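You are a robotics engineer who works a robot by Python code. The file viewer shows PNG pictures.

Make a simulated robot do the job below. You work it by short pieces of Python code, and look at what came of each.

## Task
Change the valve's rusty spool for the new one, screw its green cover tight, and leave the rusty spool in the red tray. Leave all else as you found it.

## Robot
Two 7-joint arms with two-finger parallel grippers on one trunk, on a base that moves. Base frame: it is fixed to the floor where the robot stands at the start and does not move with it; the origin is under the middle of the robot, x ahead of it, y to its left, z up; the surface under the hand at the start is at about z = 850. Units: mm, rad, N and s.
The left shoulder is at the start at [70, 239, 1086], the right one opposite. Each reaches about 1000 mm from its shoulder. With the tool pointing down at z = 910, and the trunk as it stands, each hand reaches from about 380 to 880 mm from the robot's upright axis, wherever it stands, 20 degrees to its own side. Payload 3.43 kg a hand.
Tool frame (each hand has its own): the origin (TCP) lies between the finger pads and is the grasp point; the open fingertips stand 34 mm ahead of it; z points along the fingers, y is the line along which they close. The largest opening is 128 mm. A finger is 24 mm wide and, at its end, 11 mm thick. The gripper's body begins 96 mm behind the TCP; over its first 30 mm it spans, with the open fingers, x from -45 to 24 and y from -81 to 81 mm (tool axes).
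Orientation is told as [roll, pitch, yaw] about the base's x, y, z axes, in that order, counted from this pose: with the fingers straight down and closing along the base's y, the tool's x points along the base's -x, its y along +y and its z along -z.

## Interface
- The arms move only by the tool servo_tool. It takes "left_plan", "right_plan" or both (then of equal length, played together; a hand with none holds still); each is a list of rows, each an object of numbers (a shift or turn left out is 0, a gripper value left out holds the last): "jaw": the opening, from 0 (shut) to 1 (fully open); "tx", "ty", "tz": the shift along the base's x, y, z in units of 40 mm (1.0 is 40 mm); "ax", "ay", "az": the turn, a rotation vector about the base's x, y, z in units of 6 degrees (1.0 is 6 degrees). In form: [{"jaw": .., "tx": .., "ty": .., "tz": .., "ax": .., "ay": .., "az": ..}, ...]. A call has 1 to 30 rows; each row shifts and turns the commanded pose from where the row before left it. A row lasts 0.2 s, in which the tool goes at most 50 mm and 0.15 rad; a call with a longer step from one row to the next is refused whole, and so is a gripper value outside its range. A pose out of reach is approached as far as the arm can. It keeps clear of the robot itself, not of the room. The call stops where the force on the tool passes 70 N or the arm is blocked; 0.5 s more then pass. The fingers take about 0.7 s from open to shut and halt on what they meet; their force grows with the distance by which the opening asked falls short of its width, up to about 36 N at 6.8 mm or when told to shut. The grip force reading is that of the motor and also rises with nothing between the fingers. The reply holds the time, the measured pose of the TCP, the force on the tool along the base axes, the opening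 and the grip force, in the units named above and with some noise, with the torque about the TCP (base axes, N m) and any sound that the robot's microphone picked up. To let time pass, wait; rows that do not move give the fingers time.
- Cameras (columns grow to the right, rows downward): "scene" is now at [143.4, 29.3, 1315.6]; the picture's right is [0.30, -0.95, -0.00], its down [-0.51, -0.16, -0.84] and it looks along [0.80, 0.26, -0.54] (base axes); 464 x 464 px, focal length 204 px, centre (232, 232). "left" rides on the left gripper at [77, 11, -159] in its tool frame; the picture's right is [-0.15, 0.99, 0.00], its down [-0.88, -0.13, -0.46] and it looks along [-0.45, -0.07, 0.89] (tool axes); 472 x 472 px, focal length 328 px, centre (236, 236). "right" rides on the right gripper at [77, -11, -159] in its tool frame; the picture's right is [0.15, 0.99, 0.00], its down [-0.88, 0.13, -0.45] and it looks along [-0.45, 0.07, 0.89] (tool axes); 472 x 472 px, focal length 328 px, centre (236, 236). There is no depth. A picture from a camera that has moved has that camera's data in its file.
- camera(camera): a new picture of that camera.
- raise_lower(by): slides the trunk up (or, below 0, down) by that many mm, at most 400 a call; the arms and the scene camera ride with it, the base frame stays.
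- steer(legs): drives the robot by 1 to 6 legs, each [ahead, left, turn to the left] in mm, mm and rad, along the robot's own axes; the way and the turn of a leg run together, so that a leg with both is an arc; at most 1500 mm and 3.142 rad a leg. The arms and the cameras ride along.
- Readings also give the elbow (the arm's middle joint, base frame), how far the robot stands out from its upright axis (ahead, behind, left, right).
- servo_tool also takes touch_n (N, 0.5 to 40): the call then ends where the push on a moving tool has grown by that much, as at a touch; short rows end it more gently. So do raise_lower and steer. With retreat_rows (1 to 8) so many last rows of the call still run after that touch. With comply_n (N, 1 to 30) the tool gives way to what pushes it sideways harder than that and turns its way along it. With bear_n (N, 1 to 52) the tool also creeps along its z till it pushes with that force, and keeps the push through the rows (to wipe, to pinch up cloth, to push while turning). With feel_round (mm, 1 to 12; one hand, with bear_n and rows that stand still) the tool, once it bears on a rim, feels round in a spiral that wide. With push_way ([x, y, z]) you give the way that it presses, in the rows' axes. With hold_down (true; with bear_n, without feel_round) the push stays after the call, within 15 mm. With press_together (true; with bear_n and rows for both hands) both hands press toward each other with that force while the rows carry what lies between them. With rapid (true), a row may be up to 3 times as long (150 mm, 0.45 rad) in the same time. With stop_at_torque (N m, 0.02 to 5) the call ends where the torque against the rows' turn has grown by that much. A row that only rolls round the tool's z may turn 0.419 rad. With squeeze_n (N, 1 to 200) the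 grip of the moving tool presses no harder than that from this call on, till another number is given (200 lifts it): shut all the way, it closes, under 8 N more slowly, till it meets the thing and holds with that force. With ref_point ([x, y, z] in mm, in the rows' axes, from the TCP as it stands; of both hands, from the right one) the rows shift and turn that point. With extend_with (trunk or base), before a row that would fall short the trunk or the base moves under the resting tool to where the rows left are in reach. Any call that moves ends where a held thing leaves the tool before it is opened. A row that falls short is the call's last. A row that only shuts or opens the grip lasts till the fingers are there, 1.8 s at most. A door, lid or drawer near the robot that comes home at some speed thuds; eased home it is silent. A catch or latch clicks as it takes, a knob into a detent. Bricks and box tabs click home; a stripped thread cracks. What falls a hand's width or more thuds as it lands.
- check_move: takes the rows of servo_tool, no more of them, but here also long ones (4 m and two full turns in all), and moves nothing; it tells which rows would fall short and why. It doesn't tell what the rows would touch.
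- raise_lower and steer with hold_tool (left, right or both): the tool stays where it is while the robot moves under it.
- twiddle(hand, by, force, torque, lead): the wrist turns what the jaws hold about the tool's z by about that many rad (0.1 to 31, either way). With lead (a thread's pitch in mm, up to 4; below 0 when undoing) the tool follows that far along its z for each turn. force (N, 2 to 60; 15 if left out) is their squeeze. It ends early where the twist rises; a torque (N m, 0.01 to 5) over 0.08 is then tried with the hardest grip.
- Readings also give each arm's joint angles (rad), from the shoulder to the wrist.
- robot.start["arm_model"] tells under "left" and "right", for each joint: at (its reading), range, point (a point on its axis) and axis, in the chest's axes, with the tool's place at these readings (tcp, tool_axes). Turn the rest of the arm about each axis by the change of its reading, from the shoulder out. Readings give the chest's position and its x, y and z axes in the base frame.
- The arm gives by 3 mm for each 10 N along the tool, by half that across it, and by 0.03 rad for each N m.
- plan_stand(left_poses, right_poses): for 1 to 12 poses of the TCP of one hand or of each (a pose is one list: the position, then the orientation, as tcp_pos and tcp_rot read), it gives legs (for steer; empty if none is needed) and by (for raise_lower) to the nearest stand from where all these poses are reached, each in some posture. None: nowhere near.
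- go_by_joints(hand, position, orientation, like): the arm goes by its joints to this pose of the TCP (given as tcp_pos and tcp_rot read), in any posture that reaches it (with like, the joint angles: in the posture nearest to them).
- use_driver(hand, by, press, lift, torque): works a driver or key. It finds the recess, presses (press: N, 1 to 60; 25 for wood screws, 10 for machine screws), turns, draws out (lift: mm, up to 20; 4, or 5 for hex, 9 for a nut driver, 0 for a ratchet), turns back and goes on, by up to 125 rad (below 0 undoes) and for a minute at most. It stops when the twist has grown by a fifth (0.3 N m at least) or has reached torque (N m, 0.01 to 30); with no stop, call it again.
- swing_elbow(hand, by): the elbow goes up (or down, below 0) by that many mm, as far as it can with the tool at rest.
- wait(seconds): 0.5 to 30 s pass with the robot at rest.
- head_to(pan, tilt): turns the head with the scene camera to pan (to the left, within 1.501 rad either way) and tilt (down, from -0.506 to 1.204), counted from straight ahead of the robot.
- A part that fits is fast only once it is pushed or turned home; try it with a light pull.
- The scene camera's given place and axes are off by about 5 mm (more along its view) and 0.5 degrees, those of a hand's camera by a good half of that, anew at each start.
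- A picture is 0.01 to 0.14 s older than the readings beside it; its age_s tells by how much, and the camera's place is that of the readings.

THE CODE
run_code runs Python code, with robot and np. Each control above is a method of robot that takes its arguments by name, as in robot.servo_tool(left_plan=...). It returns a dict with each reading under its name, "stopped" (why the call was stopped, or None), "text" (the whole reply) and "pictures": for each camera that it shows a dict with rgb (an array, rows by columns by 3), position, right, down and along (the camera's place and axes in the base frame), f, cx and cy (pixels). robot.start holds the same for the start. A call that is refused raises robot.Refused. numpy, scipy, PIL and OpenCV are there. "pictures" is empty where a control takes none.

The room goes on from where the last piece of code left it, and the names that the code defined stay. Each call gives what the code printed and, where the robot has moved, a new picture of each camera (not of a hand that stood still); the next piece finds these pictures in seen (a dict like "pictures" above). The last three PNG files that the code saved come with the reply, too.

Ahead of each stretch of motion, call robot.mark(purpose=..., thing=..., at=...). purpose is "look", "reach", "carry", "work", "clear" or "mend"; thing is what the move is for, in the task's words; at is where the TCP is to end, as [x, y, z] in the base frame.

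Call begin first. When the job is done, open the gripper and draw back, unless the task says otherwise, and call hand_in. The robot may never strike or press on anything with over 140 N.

Request:
begin()

```text
The code runs in /workdir/runs/start0.
t: 0.0
left_tcp_pos: [575.0, 343.1, 1110.0]
left_tcp_rot: [-0.002, 0.001, 0.003]
left_force: [-0.1, 1.6, 0.0]
left_wrist_torque: [-0.02, -0.03, -0.03]
left_finger_gap: 128.1
left_grasp_force: 0.1
left_joint angles: [1.93, 0.873, -1.377, 1.637, -1.286, 2.011, -2.288]
left_elbow: [345.4, 547.9, 1197.0]
right_tcp_pos: [517.5, -71.7, 1113.4]
right_tcp_rot: [0.0, 0.002, 0.0]
right_force: [0.2, 0.5, -0.4]
right_wrist_torque: [-0.03, 0.03, 0.0]
right_finger_gap: 128.0
right_grasp_force: 0.0
right_joint angles: [2.03, 0.433, -1.456, 1.761, -1.096, 1.778, -1.738]
right_elbow: [427.5, -389.0, 1269.5]
trunk travel left (down, up): [-566.0, 374.0]
robot x, y, heading: [-0.2, -1.1, 0.0]
stands out: [633.0, 299.0, 627.0, 457.0]
chest position: [4.7, 1.1, 1085.8]
chest axes: [[1.0, 0.0, -0.0041], [0.0, 1.0, -0.0009], [0.0041, 0.0009, 1.0]]
head pan, tilt: [0.309, 0.567]
at 0 s; pictures: scene, right, left
```

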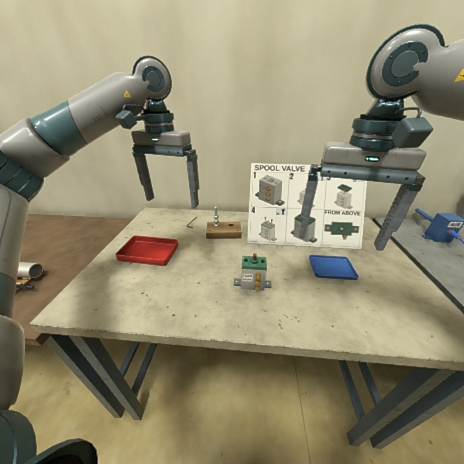

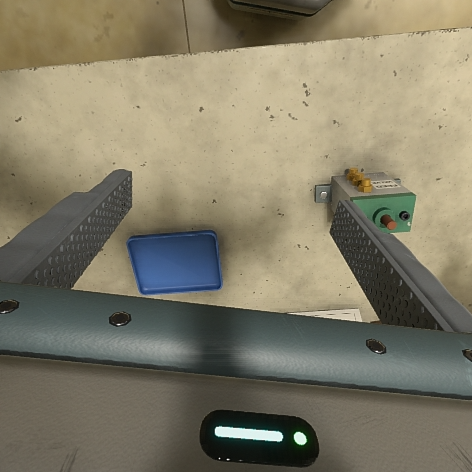

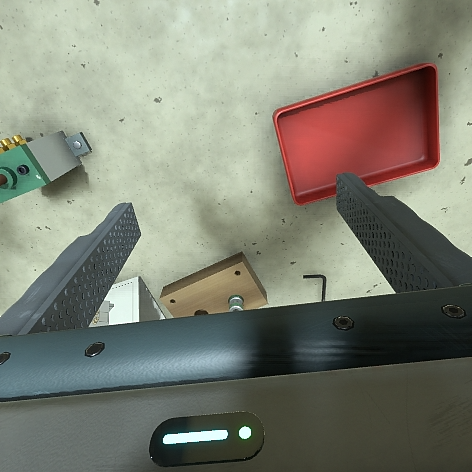

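```python
from PIL import Image
import json
S=robot.start
print(S.keys())
print(S['arm_model'])
for k,p in S['pictures'].items():
    print(k,{a:(np.round(b,4).tolist() if a!='rgb' else b.shape) for a,b in p.items()})
def crop(p,box,s,name):
    im=Image.fromarray(np.asarray(p['rgb']).astype(np.uint8)).crop(box)
    im=im.resize((im.width*s,im.height*s),Image.LANCZOS); im.save(name)
crop(S['pictures']['scene'],(240,155,375,255),8,'a.png')
crop(S['pictures']['scene'],(170,195,290,300),8,'b.png')
crop(S['pictures']['right'],(300,150,430,250),8,'c.png')
```

```text
dict_keys(['stopped', 'text', 't', 'left_tcp_pos', 'left_tcp_rot', 'left_force', 'left_wrist_torque', 'left_finger_gap', 'left_grasp_force', 'left_joint angles', 'left_elbow', 'right_tcp_pos', 'right_tcp_rot', 'right_force', 'right_wrist_torque', 'right_finger_gap', 'right_grasp_force', 'right_joint angles', 'right_elbow', 'trunk travel left (down, up)', 'robot x, y, heading', 'stands out', 'chest position', 'chest axes', 'head pan, tilt', 'pictures', 'arm_model'])
{'left': {'at': [1.92981, 0.87214, -1.37672, 1.63782, -1.28683, 2.01132, -2.28795], 'range': [[-1.15192, 2.96706], [-0.40143, 2.56563], [-2.56563, 2.56563], [0.03491, 2.51327], [-2.86234, 2.86234], [-2.00713, 2.00713], [-3.00197, 3.00197]], 'point': [[65.5, 162.3, 0.8], [65.5, 238.4, 0.9], [142.8, 336.8, 30.3], [343.8, 545.8, 113.6], [428.5, 495.9, 168.4], [564.0, 340.0, 266.9], [564.4, 340.0, 211.9]], 'axis': [[0.0, -1.0, -0.0009], [-0.3553, -0.0009, 0.9348], [-0.6012, -0.7655, -0.2292], [0.4866, -0.1232, -0.8649], [-0.5921, 0.6814, -0.4302], [0.7529, 0.6581, 0.006], [-0.0073, -0.0008, 1.0]], 'slides': [False, False, False, False, False, False, False], 'tcp': [565.8, 340.1, 30.9], 'tool_axes': [[-1.0, -0.0011, -0.0073], [-0.0012, 1.0, 0.0008], [0.0073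, 0.0008, -1.0]]}, 'right': {'at': [2.03034, 0.43284, -1.45543, 1.76086, -1.09642, 1.77832, -1.738], 'range': [[-1.15192, 2.96706], [-0.40143, 2.56563], [-2.56563, 2.56563], [0.03491, 2.51327], [-2.86234, 2.86234], [-2.00713, 2.00713], [-3.00197, 3.00197]], 'point': [[65.5, -164.3, 0.5], [65.5, -240.5, 0.4], [169.9, -294.4, 52.5], [423.9, -390.9, 183.6], [469.3, -294.9, 220.8], [506.4, -74.1, 268.5], [506.8, -74.0, 213.5]], 'axis': [[0.0, -1.0, -0.0009], [0.4472, 0.0008, -0.8944], [0.812, -0.4198, 0.4056], [-0.4874, -0.1053, 0.8668], [0.162, 0.9646, 0.2083], [-0.9859, 0.1671, -0.0072], [0.0074, 0.001, -1.0]], 'slides': [False, False, False, False, False, False, False], 'tcp': [508.1, -73.9, 32.5], 'tool_axes': [[-1.0, 0.0007, -0.0074], [0.0007, 1.0, 0.001], [0.0074, 0.001, -1.0]]}}
scene {'position': [143.4, 29.3, 1315.6], 'right': [0.3037, -0.9528, -0.0004], 'down': [-0.5147, -0.1638, -0.8416], 'along': [0.8017, 0.2558, -0.5402], 'f': 204.0, 'cx': 232.0, 'cy': 232.0, 'age_s': 0.036, 'rgb': (464, 464, 3)}
right {'position': [440.5, -82.7, 1273.5], 'right': [-0.1454, 0.9893, -0.0008], 'down': [0.8809, 0.1298, 0.4552], 'along': [0.4504, 0.0655, -0.8904], 'f': 327.9, 'cx': 236.0, 'cy': 236.0, 'age_s': 0.03, 'rgb': (472, 472, 3)}
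left {'position': [496.5, 352.1, 1269.8], 'right': [0.1452, 0.9894, 0.0002], 'down': [0.8811, -0.1294, 0.455], 'along': [0.4502, -0.0659, -0.8906], 'f': 327.9, 'cx': 236.0, 'cy': 236.0, 'age_s': 0.014, 'rgb': (472, 472, 3)}
at 0 s; pictures: a.png, b.png, c.png
```

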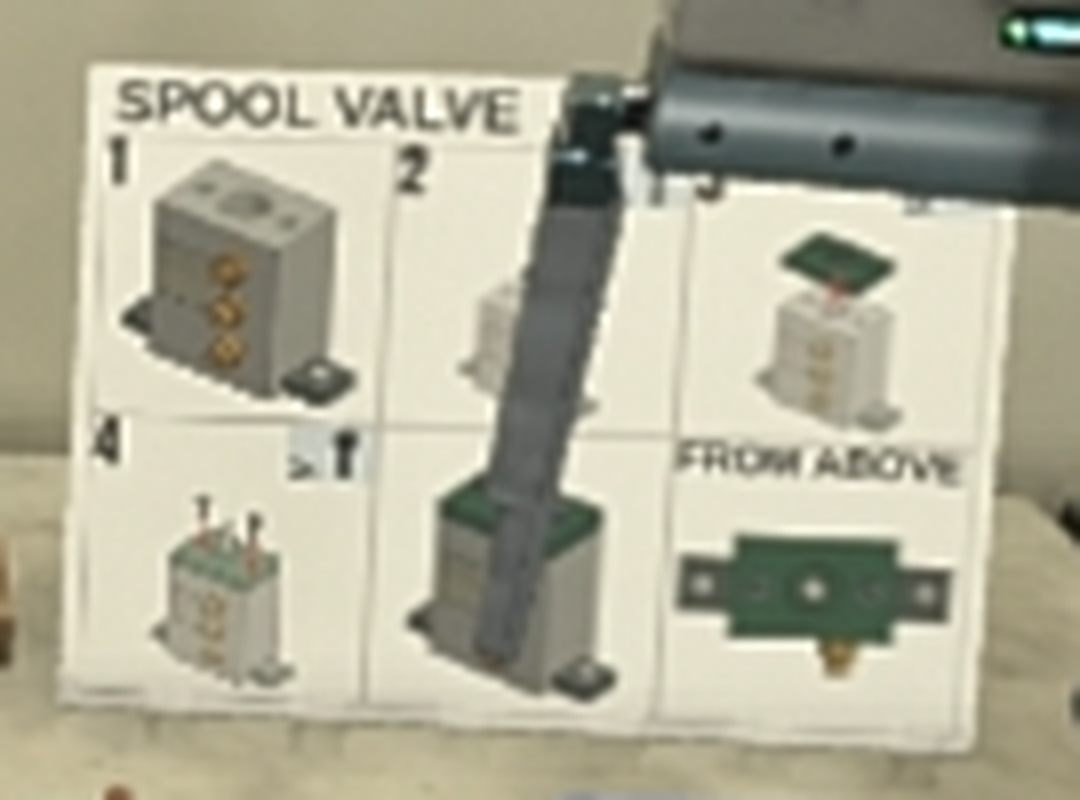

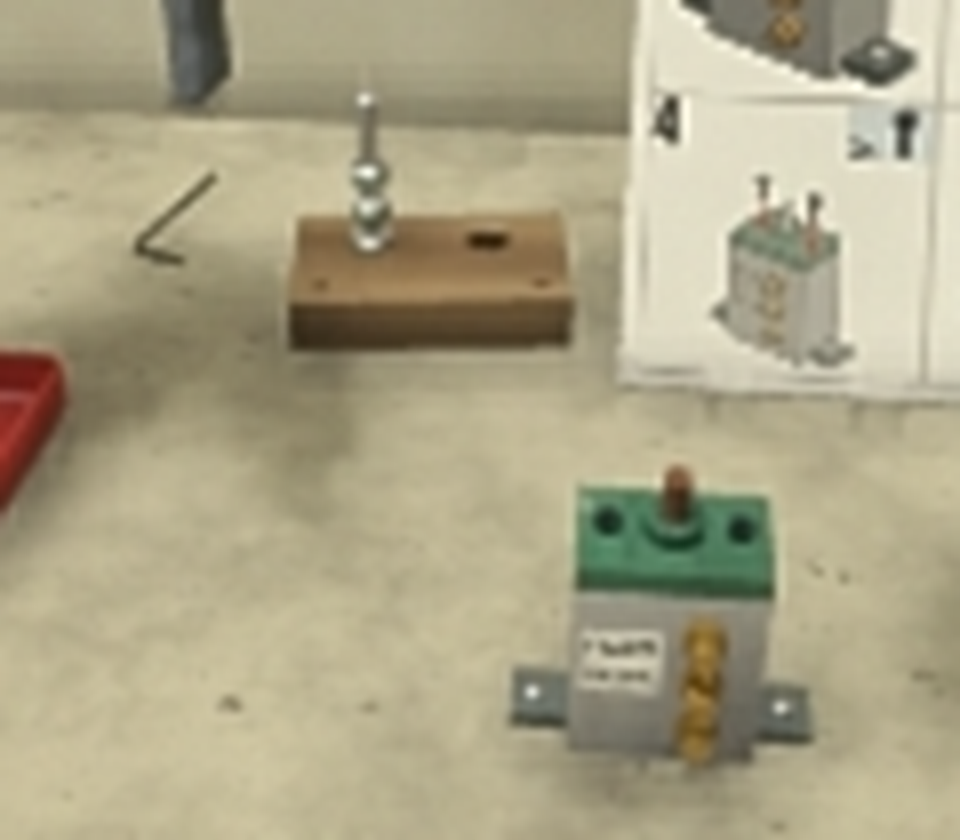

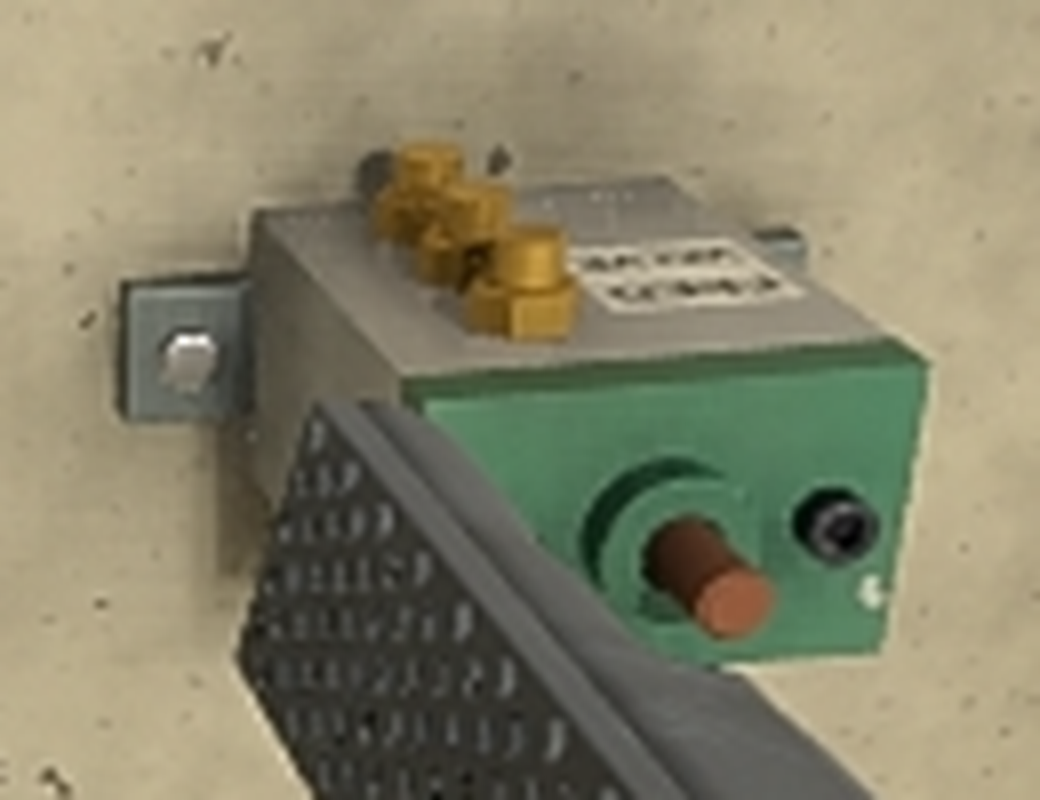

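```python
import cv2
from scipy.spatial.transform import Rotation as Rot
def grab(cam,n=6):
    ps=[]
    for i in range(n):
        r=robot.camera(camera=cam); ps.append(r['pictures'][cam])
    p=dict(ps[-1]); p['rgb']=np.mean([np.asarray(q['rgb'],float) for q in ps],0)
    for k in ('position','right','down','along'):
        p[k]=np.mean([np.asarray(q[k],float) for q in ps],0)
    return p
def ray(p,u,v):
    d=np.array(p['along'])+np.array(p['right'])*(u-p['cx'])/p['f']+np.array(p['down'])*(v-p['cy'])/p['f']
    return np.array(p['position'],float),d/np.linalg.norm(d)
def onz(p,u,v,z):
    o,d=ray(p,u,v); return o+d*(z-o[2])/d[2]
def proj(p,X):
    d=np.array(X,float)-np.array(p['position']); a=d@np.array(p['along'])
    return np.stack([p['cx']+p['f']*(d@np.array(p['right']))/a,p['cy']+p['f']*(d@np.array(p['down']))/a],-1)
def tri(obs):
    A=np.zeros((3,3));b=np.zeros(3)
    for p,u,v in obs:
        o,d=ray(p,u,v);M=np.eye(3)-np.outer(d,d);A+=M;b+=M@o
    X=np.linalg.solve(A,b)
    return X,[np.round(proj(p,X)-[u,v],2) for p,u,v in obs]
def crop(p,box,s,name,gamma=1.0,grid=0):
    a=np.asarray(p['rgb'],float)
    a=255*(np.clip(a,0,255)/255)**gamma
    im=Image.fromarray(np.round(a).astype(np.uint8)).crop(box)
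    im=im.resize((im.width*s,im.height*s),Image.BICUBIC)
    if grid:
        from PIL import ImageDraw
        d=ImageDraw.Draw(im)
        for x in range(-(-box[0]//grid)*grid,box[2],grid):
            d.line([((x-box[0])*s,0),((x-box[0])*s,8)],fill=(255,0,0)); d.text(((x-box[0])*s+2,8),str(x),fill=(255,0,0))
        for y in range(-(-box[1]//grid)*grid,box[3],grid):
            d.line([(0,(y-box[1])*s),(8,(y-box[1])*s)],fill=(255,0,0)); d.text((10,(y-box[1])*s-4),str(y),fill=(255,0,0))
    im.save(name)
np.set_printoptions(suppress=True,precision=3,linewidth=150)
S0=grab('scene');L0=grab('left');R0=grab('right')
crop(L0,(140,235,350,325),6,'a.png',grid=10)
crop(L0,(0,115,110,215),9,'b.png',grid=10)
crop(S0,(100,150,380,310),4,'c.png',grid=20)
for p in (S0,L0,R0): print(p['position'],p['along'])
```

```text
[ 143.4   29.3 1315.6] [ 0.802  0.256 -0.54 ]
[ 496.5  352.1 1269.8] [ 0.45  -0.066 -0.891]
[ 440.5  -82.7 1273.5] [ 0.45   0.066 -0.89 ]
at 0 s; pictures: a.png, b.png, c.png
```

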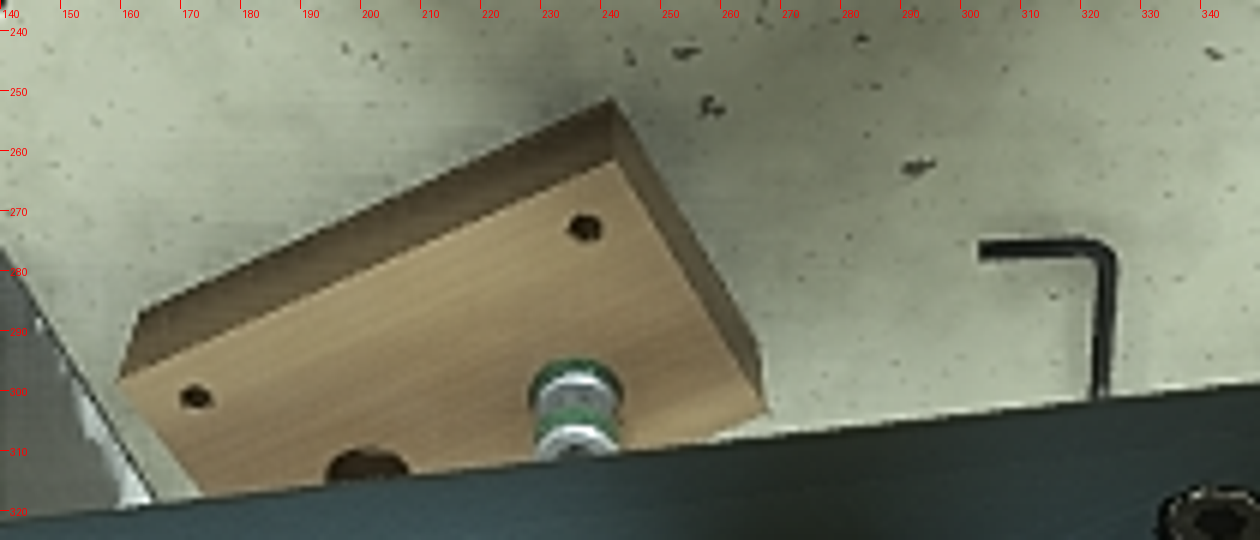

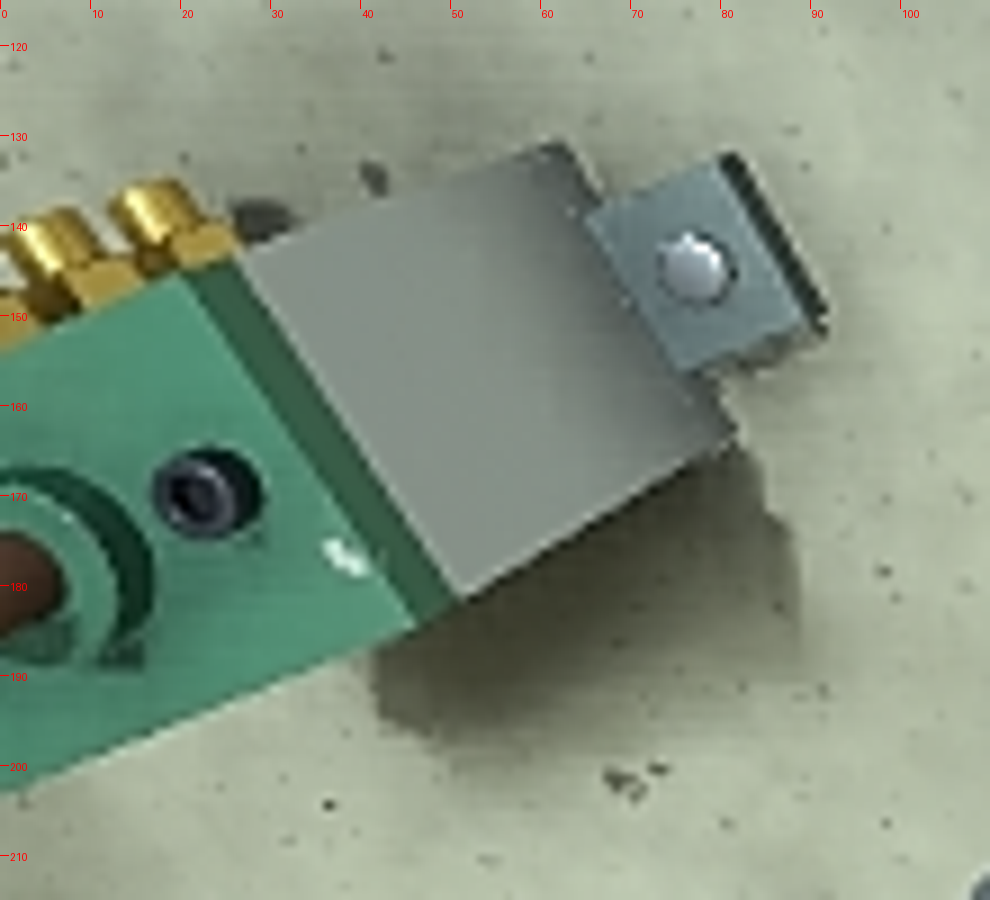

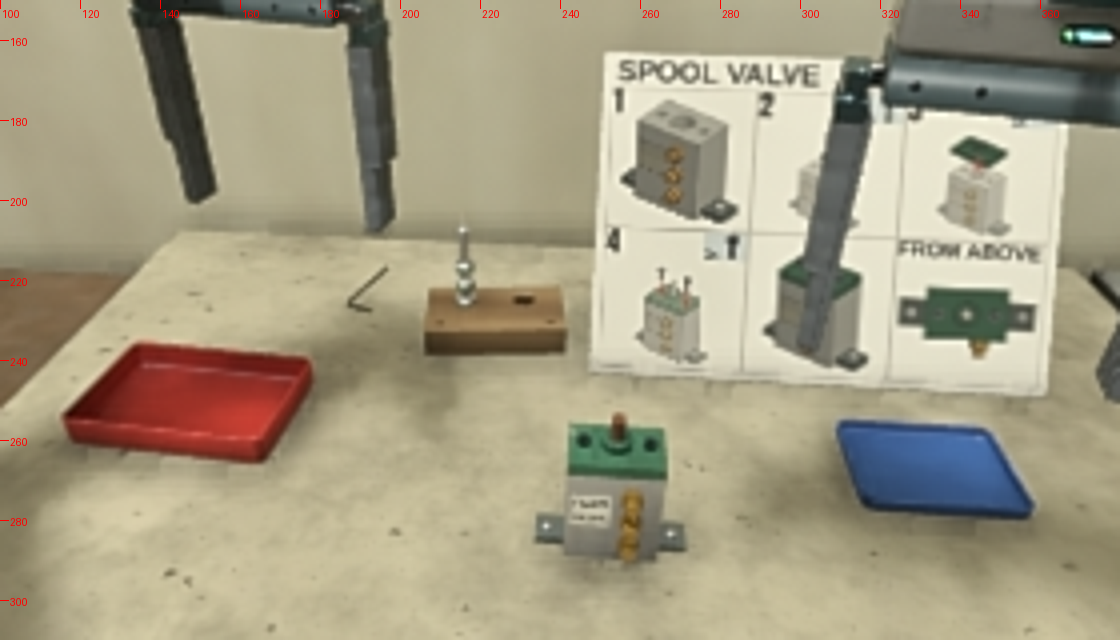

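```python
print('screwL',tri([(L0,21.3,170),(R0,405.1,216.1)]), tri([(L0,21.3,170),(R0,405.1,216.1),(S0,245.9,259.6)]))
print('cov nl',tri([(L0,19.8,146.3),(R0,415.9,195.3)]))
print('cov fl',tri([(L0,46,184.5),(R0,410.3,231.3)]))
print('body nl top',tri([(L0,26.5,143.3),(R0,411.5,192.3)]))
print('body nl bot',tri([(L0,62.5,130.3),(R0,383.5,171.8)]))
print('stem top',tri([(S0,254.8,254.3),(R0,391.8,225.4)]))
for n,(u,v),(a,b) in [('hole L',(237.5,272.8),(210,230.6)),('hole R',(172.6,301),(237.6,230.3)),('big hole',(201.3,313),(231,225)),('blk nl top',(242.5,261.7),(206.3,232.8)),('blk nr top',(160,298),(241.5,232.5)),('blk nl bot',(242,251),(206.4,238.6)),('key corner',(323.5,277),(187.2,226)),('key short end',(303,276.6),(193,227.7))]:
    print(n,tri([(L0,u,v),(S0,a,b)]),onz(L0,u,v,852))
print('key long end',onz(S0,197,217,852),onz(S0,187.2,226,852),onz(S0,193,227.7,852))
print('key L',onz(L0,323.5,301,852),onz(L0,324.5,280,852))
print('red',[onz(L0,u,v,872) for u,v in [(273,110),(438,62),(440,167),(295,206)]])
print('blue',[onz(R0,u,v,862) for u,v in [(127,236),(217,230),(222,290),(140,296)]])
print('poster',onz(S0,247.3,243,850),onz(S0,361.5,248.8,850))
print('table',[onz(S0,u,v,850) for u,v in [(31,323),(463,361),(145,208)]])
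crop(S0,(180,200,250,245),14,'a.png',grid=5)
crop(R0,(110,215,240,310),7,'b.png',grid=10)
```

```text
screwL (array([556.307, 122.347, 941.807]), [array([0.11, 0.44]), array([ 0.13, -0.41])]) (array([557.221, 122.736, 948.067]), [array([-2.76,  3.  ]), array([2.8 , 2.71]), array([-0.35,  2.22])])
cov nl (array([533.596, 127.949, 936.503]), [array([ 0.01, -0.15]), array([-0.07,  0.1 ])])
cov fl (array([575.37 , 138.165, 937.282]), [array([0.06, 0.17]), array([ 0.04, -0.18])])
body nl top (array([533.455, 128.594, 925.498]), [array([0.11, 0.37]), array([ 0.12, -0.34])])
body nl bot (array([533.018, 128.648, 846.597]), [array([0.04, 0.06]), array([ 0.01, -0.08])])
stem top (array([558.949,  96.635, 975.176]), [array([0.94, 1.22]), array([3.26, 2.49])])
hole L (array([747.181, 314.849, 893.68 ]), [array([-1.89,  2.93]), array([-1.01,  0.76])]) [770.086 314.33  852.   ]
hole R (array([783.693, 214.524, 891.44 ]), [array([-1.79,  3.08]), array([-0.91,  0.94])]) [807.999 204.462 852.   ]
big hole (array([811.81 , 251.095, 892.183]), [array([-1.97,  3.52]), array([-1.03,  1.04])]) [838.587 244.96  852.   ]
blk nl top (array([731.819, 323.858, 891.447]), [array([-1.97,  2.94]), array([-1.05,  0.74])]) [751.664 324.524 852.   ]
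blk nr top (array([777.491, 196.886, 888.733]), [array([-1.72,  2.93]), array([-0.87,  0.92])]) [799.302 186.1   852.   ]
blk nl bot (array([729.081, 324.007, 866.631]), [array([-1.85,  2.69]), array([-1.02,  0.69])]) [733.391 326.298 852.   ]
key corner (array([787.025, 436.801, 870.391]), [array([-1.66,  2.15]), array([-0.85,  0.47])]) [796.758 443.283 852.   ]
key short end (array([782.234, 407.225, 870.11 ]), [array([-1.59,  2.19]), array([-0.84,  0.51])]) [791.469 412.321 852.   ]
key long end [906.72  447.403 852.   ] [818.204 451.97  852.   ] [812.986 421.034 852.   ]
key L [842.917 442.133 852.   ] [802.548 444.664 852.   ]
red [array([544.296, 387.745, 872.   ]), array([521.836, 567.277, 872.   ]), array([639.742, 584.787, 872.   ]), array([665.365, 405.   , 872.   ])]
blue [array([ 671.06 , -204.449,  862.   ]), array([643.212, -80.044, 862.   ]), array([744.143, -60.174, 862.   ]), array([ 774.117, -184.897,  862.   ])]
poster [776.85 168.84 850.  ] [ 870.403 -247.52   850.   ]
table [array([282.216, 599.848, 850.   ]), array([ 499.324, -372.87 ,  850.   ]), array([916.976, 748.694, 850.   ])]
at 0 s; pictures: a.png, b.png
```

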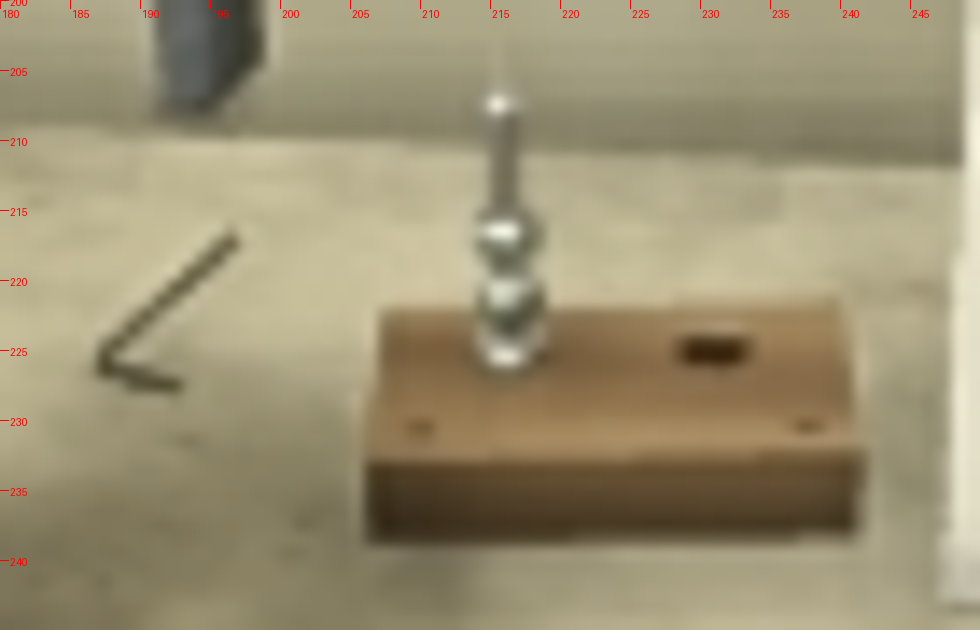

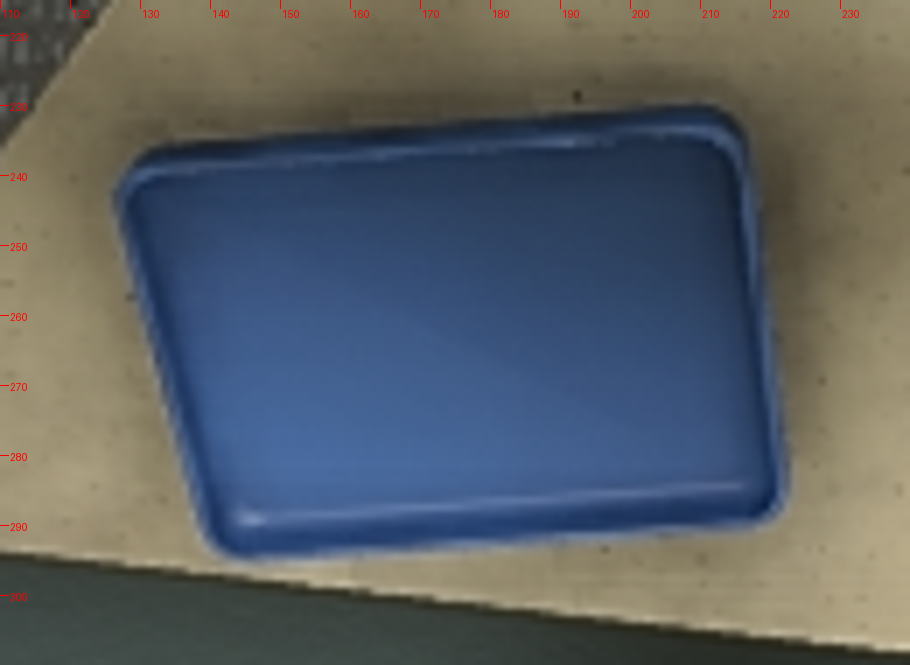

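```python
D0=np.diag([-1.,1.,-1.])
def Rt(rpy): return Rot.from_euler('xyz',rpy).as_matrix()@D0
def rpy(R): return Rot.from_matrix(R@D0).as_euler('xyz')
AM=S['arm_model']
def fk(h,q):
    m=AM[h]; R=np.eye(3); t=np.zeros(3); pts=[]
    for i in range(7):
        a=np.array(m['axis'][i]);a/=np.linalg.norm(a);p=np.array(m['point'][i])
        pts.append(R@p+t)
        Ri=Rot.from_rotvec(a*(q[i]-m['at'][i])).as_matrix()
        t=R@(p-Ri@p)+t; R=R@Ri
    return R@np.array(m['tcp'])+t, R@np.array(m['tool_axes']).T, pts
from scipy.optimize import least_squares
def ik(h,P,R,chest,q0=None,w=0.3):
    m=AM[h]; rg=np.array(m['range']); 
    if q0 is None: q0=np.array(m['at'])
    q0=np.clip(q0,rg[:,0]+.01,rg[:,1]-.01)
    def f(q):
        p,r,_=fk(h,q); return np.r_[p-(np.array(P)-chest),300*Rot.from_matrix(r@R.T).as_rotvec(),w*(q-q0)]
    s=least_squares(f,q0,bounds=(rg[:,0],rg[:,1]))
    return s.x,np.linalg.norm(s.fun[:6]),fk(h,s.x)[2][3]+chest
for chest in (np.array([125,50,1086.]),np.array([125,50,1236.])):
    print(chest)
    RH=np.array([[0,0,1.],[-1,0,0],[0,-1,0]]).T
    for n,h,P,R in [('key','left',[868,441,884],Rt([0,0,0])),('spool','left',[815,305,985],Rt([0,0,.3])),('holeR','left',[795,210,912],Rt([0,0,1.8])),
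        ('valve','left',[560,98,972],Rt([0,0,1.8])),('valve hi','left',[560,98,1090],Rt([0,0,1.8])),('red','left',[593,486,960],Rt([0,0,1.8])),('blue','left',[708,-132,890],Rt([0,0,1.8])),
        ('ho L','left',[560,150,1050],RH),('ho R','right',[560,118,1120],Rt([0,0,0])),('drv','right',[556,122,1025],Rt([0,0,-1.5]))]:
        print(n,*ik(h,P,R,chest))
print(robot.plan_stand(left_poses=[[868,441,884,0,0,0],[815,305,1050,0,0,1.8],[560,98,972,0,0,1.8],[560,98,1090,0,0,1.8],[593,486,960,0,0,1.8],[708,-132,890,0,0,1.8]],right_poses=[[556,122,1025,0,0,-1.5],[560,118,1120,0,0,0]]))
print([onz(R0,u,v,936.8) for u,v in [(353,200),(415.9,195.3),(410.3,231.3)]])
print(onz(R0,391.8,225.4,965),onz(R0,385,219,942))
```

```text
[ 125.   50. 1086.]
key [ 1.604  0.683 -1.547  1.056 -1.568  1.626 -2.768] 0.0006189796489841416 [ 543.179  533.493 1101.095]
spool [ 1.732  0.613 -1.488  1.358 -1.473  1.772 -2.081] 0.0001647980691736247 [ 554.099  508.408 1150.495]
holeR [ 1.646  0.509 -1.535  1.478 -1.508  1.65  -0.369] 0.0008445270334626112 [ 579.218  468.714 1119.142]
valve [ 1.96   0.423 -1.659  2.137 -1.226  1.445  0.335] 0.0013871790832928766 [ 564.799  434.621 1239.107]
valve hi [ 2.31   0.406 -1.781  1.983 -0.902  1.419  0.108] 0.0011286943782268246 [ 494.155  428.182 1356.891]
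red [ 1.792  1.294 -1.524  2.044 -1.392  1.775 -0.571] 0.0008511551251925946 [ 334.972  691.58  1121.86 ]
blue [ 1.645 -0.153 -1.574  1.212 -1.492  1.582  0.024] 0.0009727964987754401 [ 607.722  190.819 1119.438]
ho L [ 1.344  1.18  -1.422  2.292 -0.124  0.465 -1.545] 0.001037073969911038 [ 379.934  672.271 1049.324]
ho R [ 2.089  0.135 -1.438  1.725 -1.025  1.675 -1.487] 0.00012654040750376748 [ 560.011 -216.166 1304.201]
drv [ 2.21   0.112 -1.792  1.872 -0.978  1.286 -0.042] 0.0008443029152538777 [ 538.399 -206.9   1338.065]
[ 125.   50. 1236.]
key [ 1.402  0.655 -1.585  0.999 -1.618  1.403 -2.793] 0.0006898258186468571 [ 545.108  523.754 1177.562]
spool [ 1.523  0.642 -1.54   1.423 -1.605  1.57  -2.061] 0.00020876809798750092 [ 552.913  518.834 1222.274]
holeR [ 1.372  0.502 -1.489  1.463 -1.738  1.539 -0.385] 0.0009176556684425514 [ 574.873  466.159 1163.964]
valve [ 1.375  0.416 -1.441  2.189 -1.685  1.713  0.412] 0.0014308154148600341 [ 588.919  431.958 1163.998]
valve hi [ 1.84   0.424 -1.612  2.162 -1.324  1.492  0.382] 0.0014300622093015635 [ 579.819  434.995 1344.561]
red [ 1.501  1.318 -1.613  2.081 -1.636  1.486 -0.575] 0.0010199649069700454 [ 329.002  695.05  1226.695]
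blue [ 1.334 -0.163 -1.535  1.169 -1.811  1.547 -0.012] 0.001008670074884938 [ 597.062  187.001 1141.566]
ho L [ 0.957  1.115 -1.394  2.162 -0.151  0.535 -1.891] 0.001064035725034816 [ 372.138  659.05  1117.376]
ho R [ 1.867  0.139 -1.557  1.927 -1.273  1.52  -1.36 ] 0.0002720291510355098 [ 600.072 -217.697 1363.443]
drv [ 1.773  0.112 -1.715  1.977 -1.427  1.382  0.194] 0.0010864493044586666 [ 611.727 -206.457 1319.71 ]
{'stopped': None, 'text': 'legs: [[150.0, 75.0, 0.0], [0.0, 0.0, -0.262]]\nby: 0.0', 'legs': [[150.0, 75.0, 0.0], [0.0, 0.0, -0.262]], 'by': 0.0, 'pictures': {}}
[array([548.528,  61.996, 936.8  ]), array([533.366, 127.764, 936.8  ]), array([575.759, 138.496, 936.8  ])]
[560.711  98.335 965.   ] [563.28  101.588 942.   ]
at 0 s; pictures: scene
```

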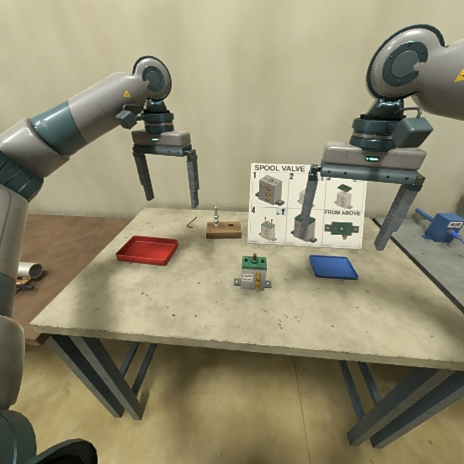

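```python
print('legs',onz(S0,135,418,0),onz(S0,118,417,0),onz(S0,352,443,0),onz(S0,375,445,0))
print(robot.plan_stand(left_poses=[[868,441,884,0,0,0],[815,305,1050,0,0,.3],[560,98,965,0,0,.22],[560,98,1090,0,0,.22],[593,486,960,0,0,.22]],right_poses=[[556,122,1025,0,0,-1.5],[560,118,1120,0,0,0]])['text'])
```

```text
legs [332.595 592.33    0.   ] [310.196 675.094   0.   ] [ 561.122 -412.764    0.   ] [ 585.744 -511.25     0.   ]
legs: [[225.0, 0.0, 0.0]]
by: 0.0
at 0 s; pictures: scene
```

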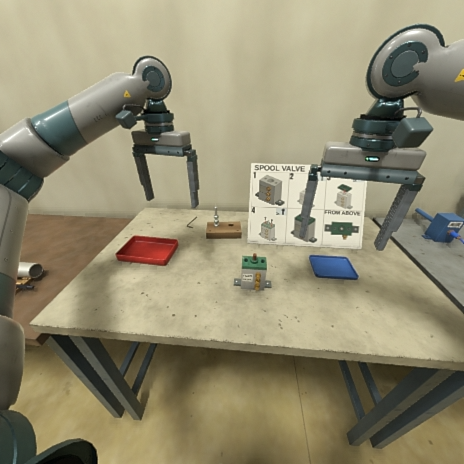

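```python
for P in [[868,441,884,0,0,0],[815,305,1050,0,0,.3],[815,305,985,0,0,.3],[560,98,965,0,0,.22],[560,98,1090,0,0,.22],[593,486,960,0,0,.22]]:
    print(P,robot.plan_stand(left_poses=[P])['text'].replace('\n',' '))
    for sh in ([120,95],[140,95],[160,95]):
        Q=list(P);Q[0]-=sh[0];Q[1]-=sh[1]
        print('    ',sh,robot.plan_stand(left_poses=[Q])['text'].replace('\n',' '))
for P in [[556,122,1025,0,0,-1.5],[560,118,1120,0,0,0]]:
    for sh in ([0,0],[120,95],[160,95]):
        Q=list(P);Q[0]-=sh[0];Q[1]-=sh[1]
        print(P,sh,robot.plan_stand(right_poses=[Q])['text'].replace('\n',' '))
```

```text
[868, 441, 884, 0, 0, 0] legs: [[225.0, 0.0, 0.0]] by: 0.0
     [120, 95] legs: [[75.0, 0.0, 0.0]] by: 0.0
     [140, 95] legs: [[75.0, 0.0, 0.0]] by: 0.0
     [160, 95] legs: [[75.0, 0.0, 0.0]] by: 0.0
[815, 305, 1050, 0, 0, 0.3] legs: [[150.0, 0.0, 0.0]] by: 100.0
     [120, 95] legs: [[75.0, 0.0, 0.0]] by: 0.0
     [140, 95] legs: [] by: 100.0
     [160, 95] legs: [] by: 0.0
[815, 305, 985, 0, 0, 0.3] legs: [[150.0, 0.0, 0.0]] by: 0.0
     [120, 95] legs: [[75.0, 0.0, 0.0]] by: 0.0
     [140, 95] legs: [] by: 0.0
     [160, 95] legs: [] by: 0.0
[560, 98, 965, 0, 0, 0.22] legs: [] by: 0.0
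     [120, 95] legs: [] by: 0.0
     [140, 95] legs: [] by: 0.0
     [160, 95] legs: [] by: 0.0
[560, 98, 1090, 0, 0, 0.22] legs: [] by: 0.0
     [120, 95] legs: [] by: 0.0
     [140, 95] legs: [] by: 0.0
     [160, 95] legs: [] by: 0.0
[593, 486, 960, 0, 0, 0.22] legs: [] by: 0.0
     [120, 95] legs: [] by: 0.0
     [140, 95] legs: [] by: 0.0
     [160, 95] legs: [] by: 0.0
[556, 122, 1025, 0, 0, -1.5] [0, 0] legs: [] by: 100.0
[556, 122, 1025, 0, 0, -1.5] [120, 95] legs: [] by: 0.0
[556, 122, 1025, 0, 0, -1.5] [160, 95] legs: [] by: 0.0
[560, 118, 1120, 0, 0, 0] [0, 0] legs: [[75.0, 0.0, 0.0]] by: 0.0
[560, 118, 1120, 0, 0, 0] [120, 95] legs: [] by: 0.0
[560, 118, 1120, 0, 0, 0] [160, 95] legs: [] by: 0.0
at 0 s; pictures: scene
```

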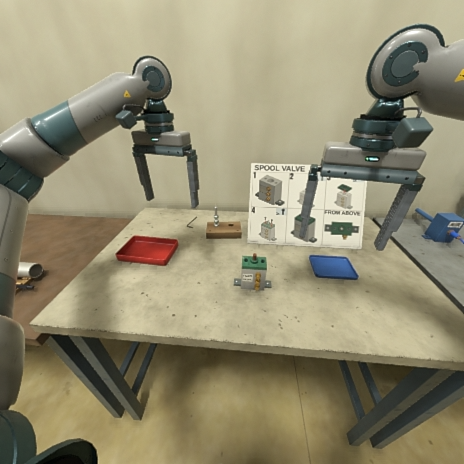

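```python
ST=dict(S)
def pose(h,st=None):
    st=st or ST
    return np.array(st[h+'_tcp_pos'],float),Rt(st[h+'_tcp_rot'])
def row(d=(0,0,0),rv=(0,0,0),jaw=None):
    r={'tx':float(d[0]/40),'ty':float(d[1]/40),'tz':float(d[2]/40),'ax':float(np.degrees(rv[0])/6),'ay':float(np.degrees(rv[1])/6),'az':float(np.degrees(rv[2])/6)}
    if jaw is not None: r['jaw']=float(np.clip(jaw/128,0,1))
    return r
P0,R_0=pose('left')
for sh in ([120,95],[140,95],[160,95]):
    Q=np.array([875,441,884])-[sh[0],sh[1],0]
    print(sh,robot.check_move(left_plan=[row(Q-P0)])['text'])
```

```text
[120, 95] every row is in reach
[140, 95] every row is in reach
[160, 95] every row is in reach
at 0 s; pictures: scene
```

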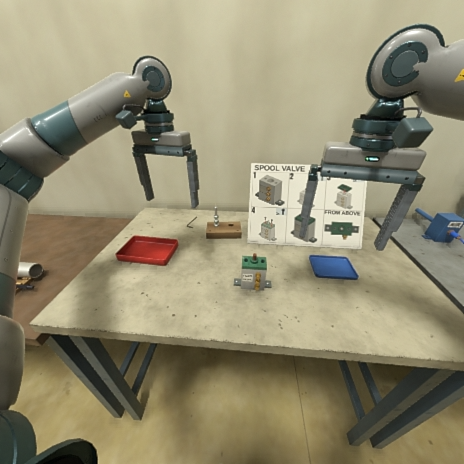

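```python
PIC={'S0':S0,'L0':L0,'R0':R0}
L0['tcp']=pose('left');R0['tcp']=pose('right')
def upd(r,show=True):
    global ST
    ST={**ST,**{k:v for k,v in r.items() if k!='pictures'}}
    if show: print(r['text'])
    return r
robot.mark(purpose='reach',thing='hex key',at=[715,433,1110])
r=upd(robot.steer(legs=[[140,90,0]]))
S1=grab('scene');L1=grab('left');R1=grab('right')
L1['tcp']=pose('left');R1['tcp']=pose('right')
print(robot.camera(camera='left')['text'])
for p in (S1,L1,R1): print(p['position'],p['along'])
```

```text
t: 2.2
left_tcp_pos: [712.9, 430.6, 1110.5]
left_tcp_rot: [-0.002, 0.001, 0.001]
left_force: [0.0, 0.1, -0.2]
left_wrist_torque: [0.01, -0.03, 0.01]
left_finger_gap: 128.1
left_grasp_force: 0.1
left_joint angles: [1.929, 0.873, -1.377, 1.637, -1.286, 2.011, -2.288]
left_elbow: [489.2, 635.8, 1197.4]
right_tcp_pos: [656.1, 16.3, 1114.4]
right_tcp_rot: [-0.002, 0.004, -0.002]
right_force: [-0.9, 0.3, 0.3]
right_wrist_torque: [0.01, 0.01, 0.0]
right_finger_gap: 128.0
right_grasp_force: 0.1
right_joint angles: [2.03, 0.433, -1.456, 1.759, -1.096, 1.78, -1.738]
right_elbow: [568.2, -297.9, 1269.5]
trunk travel left (down, up): [-566.0, 374.0]
robot x, y, heading: [136.1, 91.9, -0.008]
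stands out: [633.0, 299.0, 627.0, 457.0]
chest position: [142.9, 89.9, 1085.0]
chest axes: [[1.0, -0.0015, -0.0037], [0.0015, 1.0, -0.0007], [0.0037, 0.0007, 1.0]]
head pan, tilt: [0.309, 0.567]
taken
[ 281.8  118.3 1315.7] [ 0.802  0.255 -0.54 ]
[ 636.8  441.8 1271.2] [ 0.45  -0.068 -0.891]
[ 577.6    5.1 1274.6] [ 0.45   0.065 -0.891]
at 2 s; pictures: scene, right, left
```

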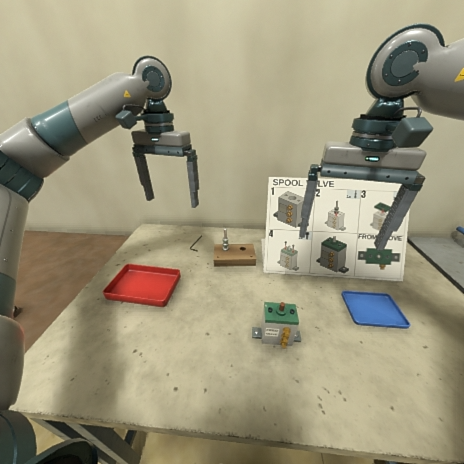

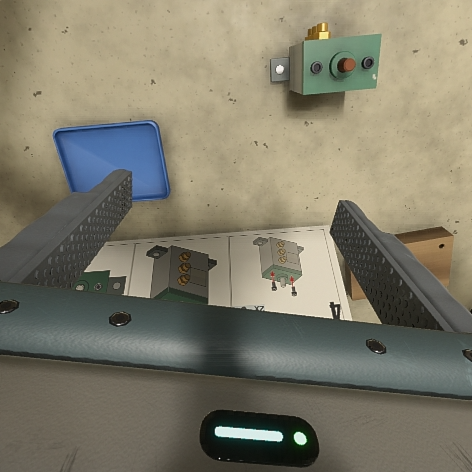

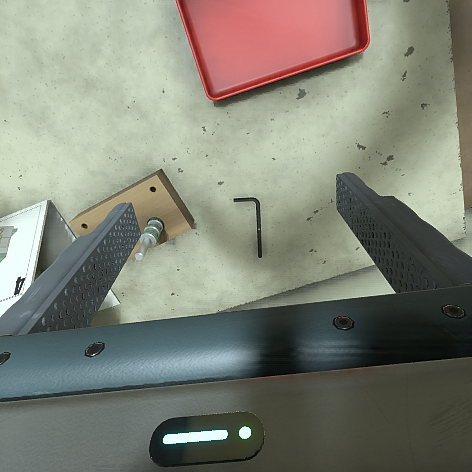

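```python
crop(S1,(255,170,415,290),7,'a.png')
crop(R1,(260,10,400,110),9,'b.png',grid=10)
crop(L1,(215,185,285,270),12,'c.png',grid=5)
```

```text
at 2 s; pictures: a.png, b.png, c.png
```

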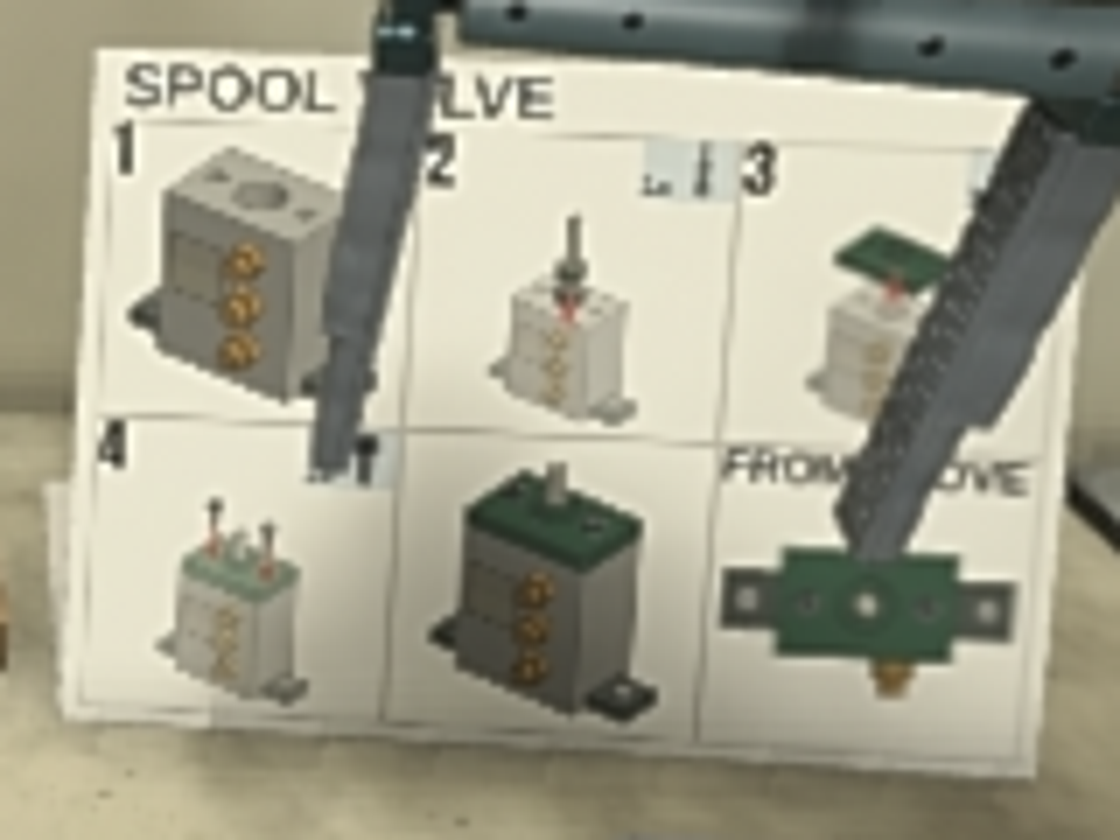

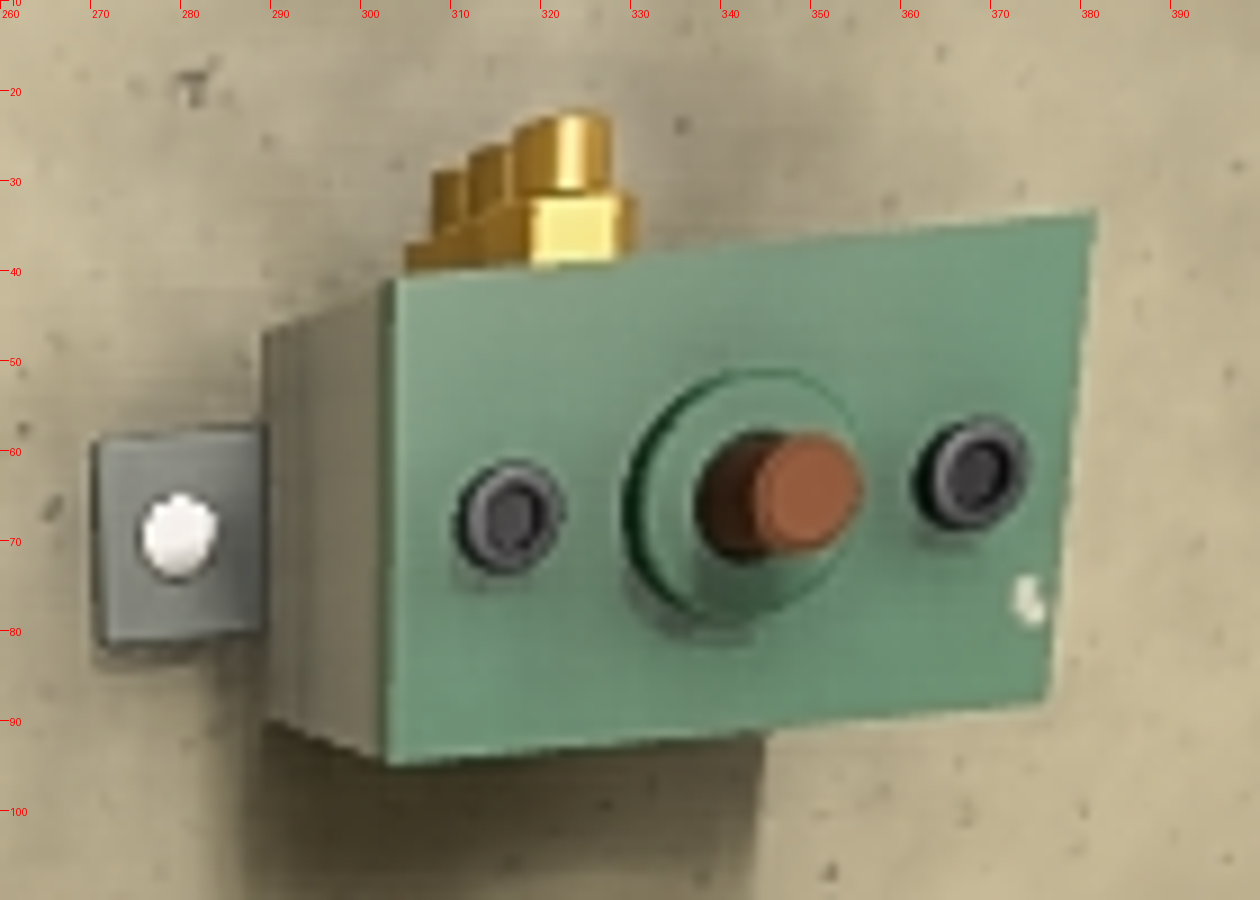

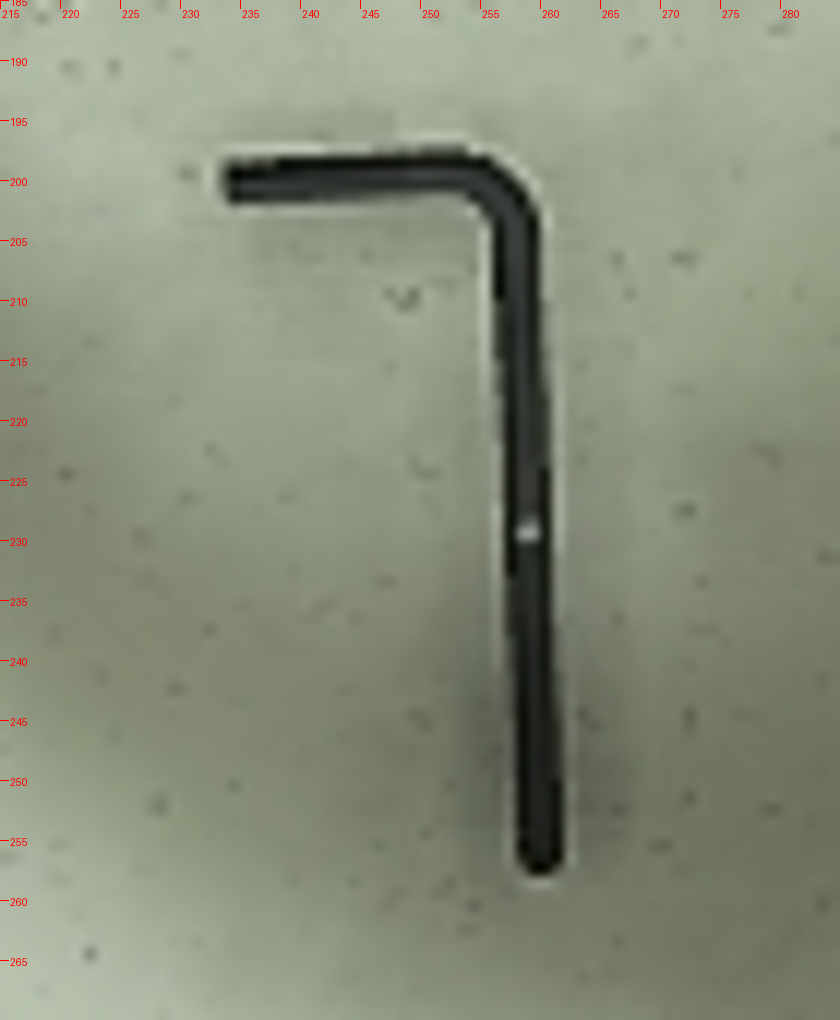

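```python
PIC.update(S1=S1,L1=L1,R1=R1)
for i in range(3):
    r=robot.camera(camera='left'); p=r['pictures']['left']; print(list(r.keys()),p['position'],p['along'],p['right'])
print('key',tri([(L0,303,276.6),(L1,233.5,200.2)]))
for z in (852.5,):
    print([onz(L1,u,v,z) for u,v in [(233.5,200.2),(250,199.3),(258.1,206),(260,257),(259,229.3)]])
for n,a,b in [('screwL',(405.1,216.1),(368.7,62.3)),('nl',(415.9,195.3),(382,33.3)),('fl',(410.3,231.3),(376.3,87.7)),('stem',(391.8,225.4),(349.7,64.5)),('nr',(353,200),(303.8,41)),('bolt',(323.8,195),(279.9,69.3))]:
    print(n,tri([(R0,*a),(R1,*b)]))
print([onz(R1,u,v,938) for u,v in [(303.8,41),(382,33.3),(376.3,87.7),(303.3,95)]])
print([onz(R1,u,v,944) for u,v in [(368.7,62.3),(317.2,67.3)]])
crop(L1,(95,185,165,275),11,'a.png',grid=5)
crop(L1,(320,160,400,240),11,'b.png',grid=5)
crop(R1,(235,225,320,320),10,'c.png',grid=5)
```

```text
['stopped', 'text', 'taken', 'pictures'] [ 636.8  441.8 1271.2] [ 0.45  -0.068 -0.891] [ 0.146  0.989 -0.002]
['stopped', 'text', 'taken', 'pictures'] [ 636.8  441.8 1271.2] [ 0.45  -0.068 -0.891] [ 0.146  0.989 -0.002]
['stopped', 'text', 'taken', 'pictures'] [ 636.8  441.8 1271.2] [ 0.45  -0.068 -0.891] [ 0.146  0.989 -0.002]
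key (array([796.956, 413.61 , 844.048]), [array([ 0.07, -0.09]), array([-0.07,  0.07])])
[array([793.677, 414.318, 852.5  ]), array([795.65, 436.65, 852.5 ]), array([806.933, 446.385, 852.5  ]), array([887.904, 439.766, 852.5  ]), array([842.353, 443.535, 852.5  ])]
screwL (array([555.585, 120.458, 945.07 ]), [array([ 0.1 , -0.05]), array([-0.14,  0.08])])
nl (array([532.268, 126.042, 940.197]), [array([ 0.4 , -0.11]), array([-0.5 ,  0.24])])
fl (array([574.25 , 135.97 , 940.591]), [array([-0.05, -0.02]), array([0.03, 0.01])])
stem (array([560.742,  98.408, 964.903]), [array([ 0.01, -0.03]), array([-0.03,  0.03])])
nr (array([547.529,  60.569, 939.999]), [array([-0.06, -0.01]), array([ 0.05, -0.01])])
bolt (array([571.114,  53.396, 862.872]), [array([-0.05, -0.01]), array([ 0.04, -0.  ])])
[array([547.381,  60.85 , 938.   ]), array([531.749, 127.204, 938.   ]), array([574.242, 136.953, 938.   ]), array([590.332,  70.867, 938.   ])]
[array([555.453, 120.935, 944.   ]), array([565.984,  76.581, 944.   ])]
at 2 s; pictures: a.png, b.png, c.png
```

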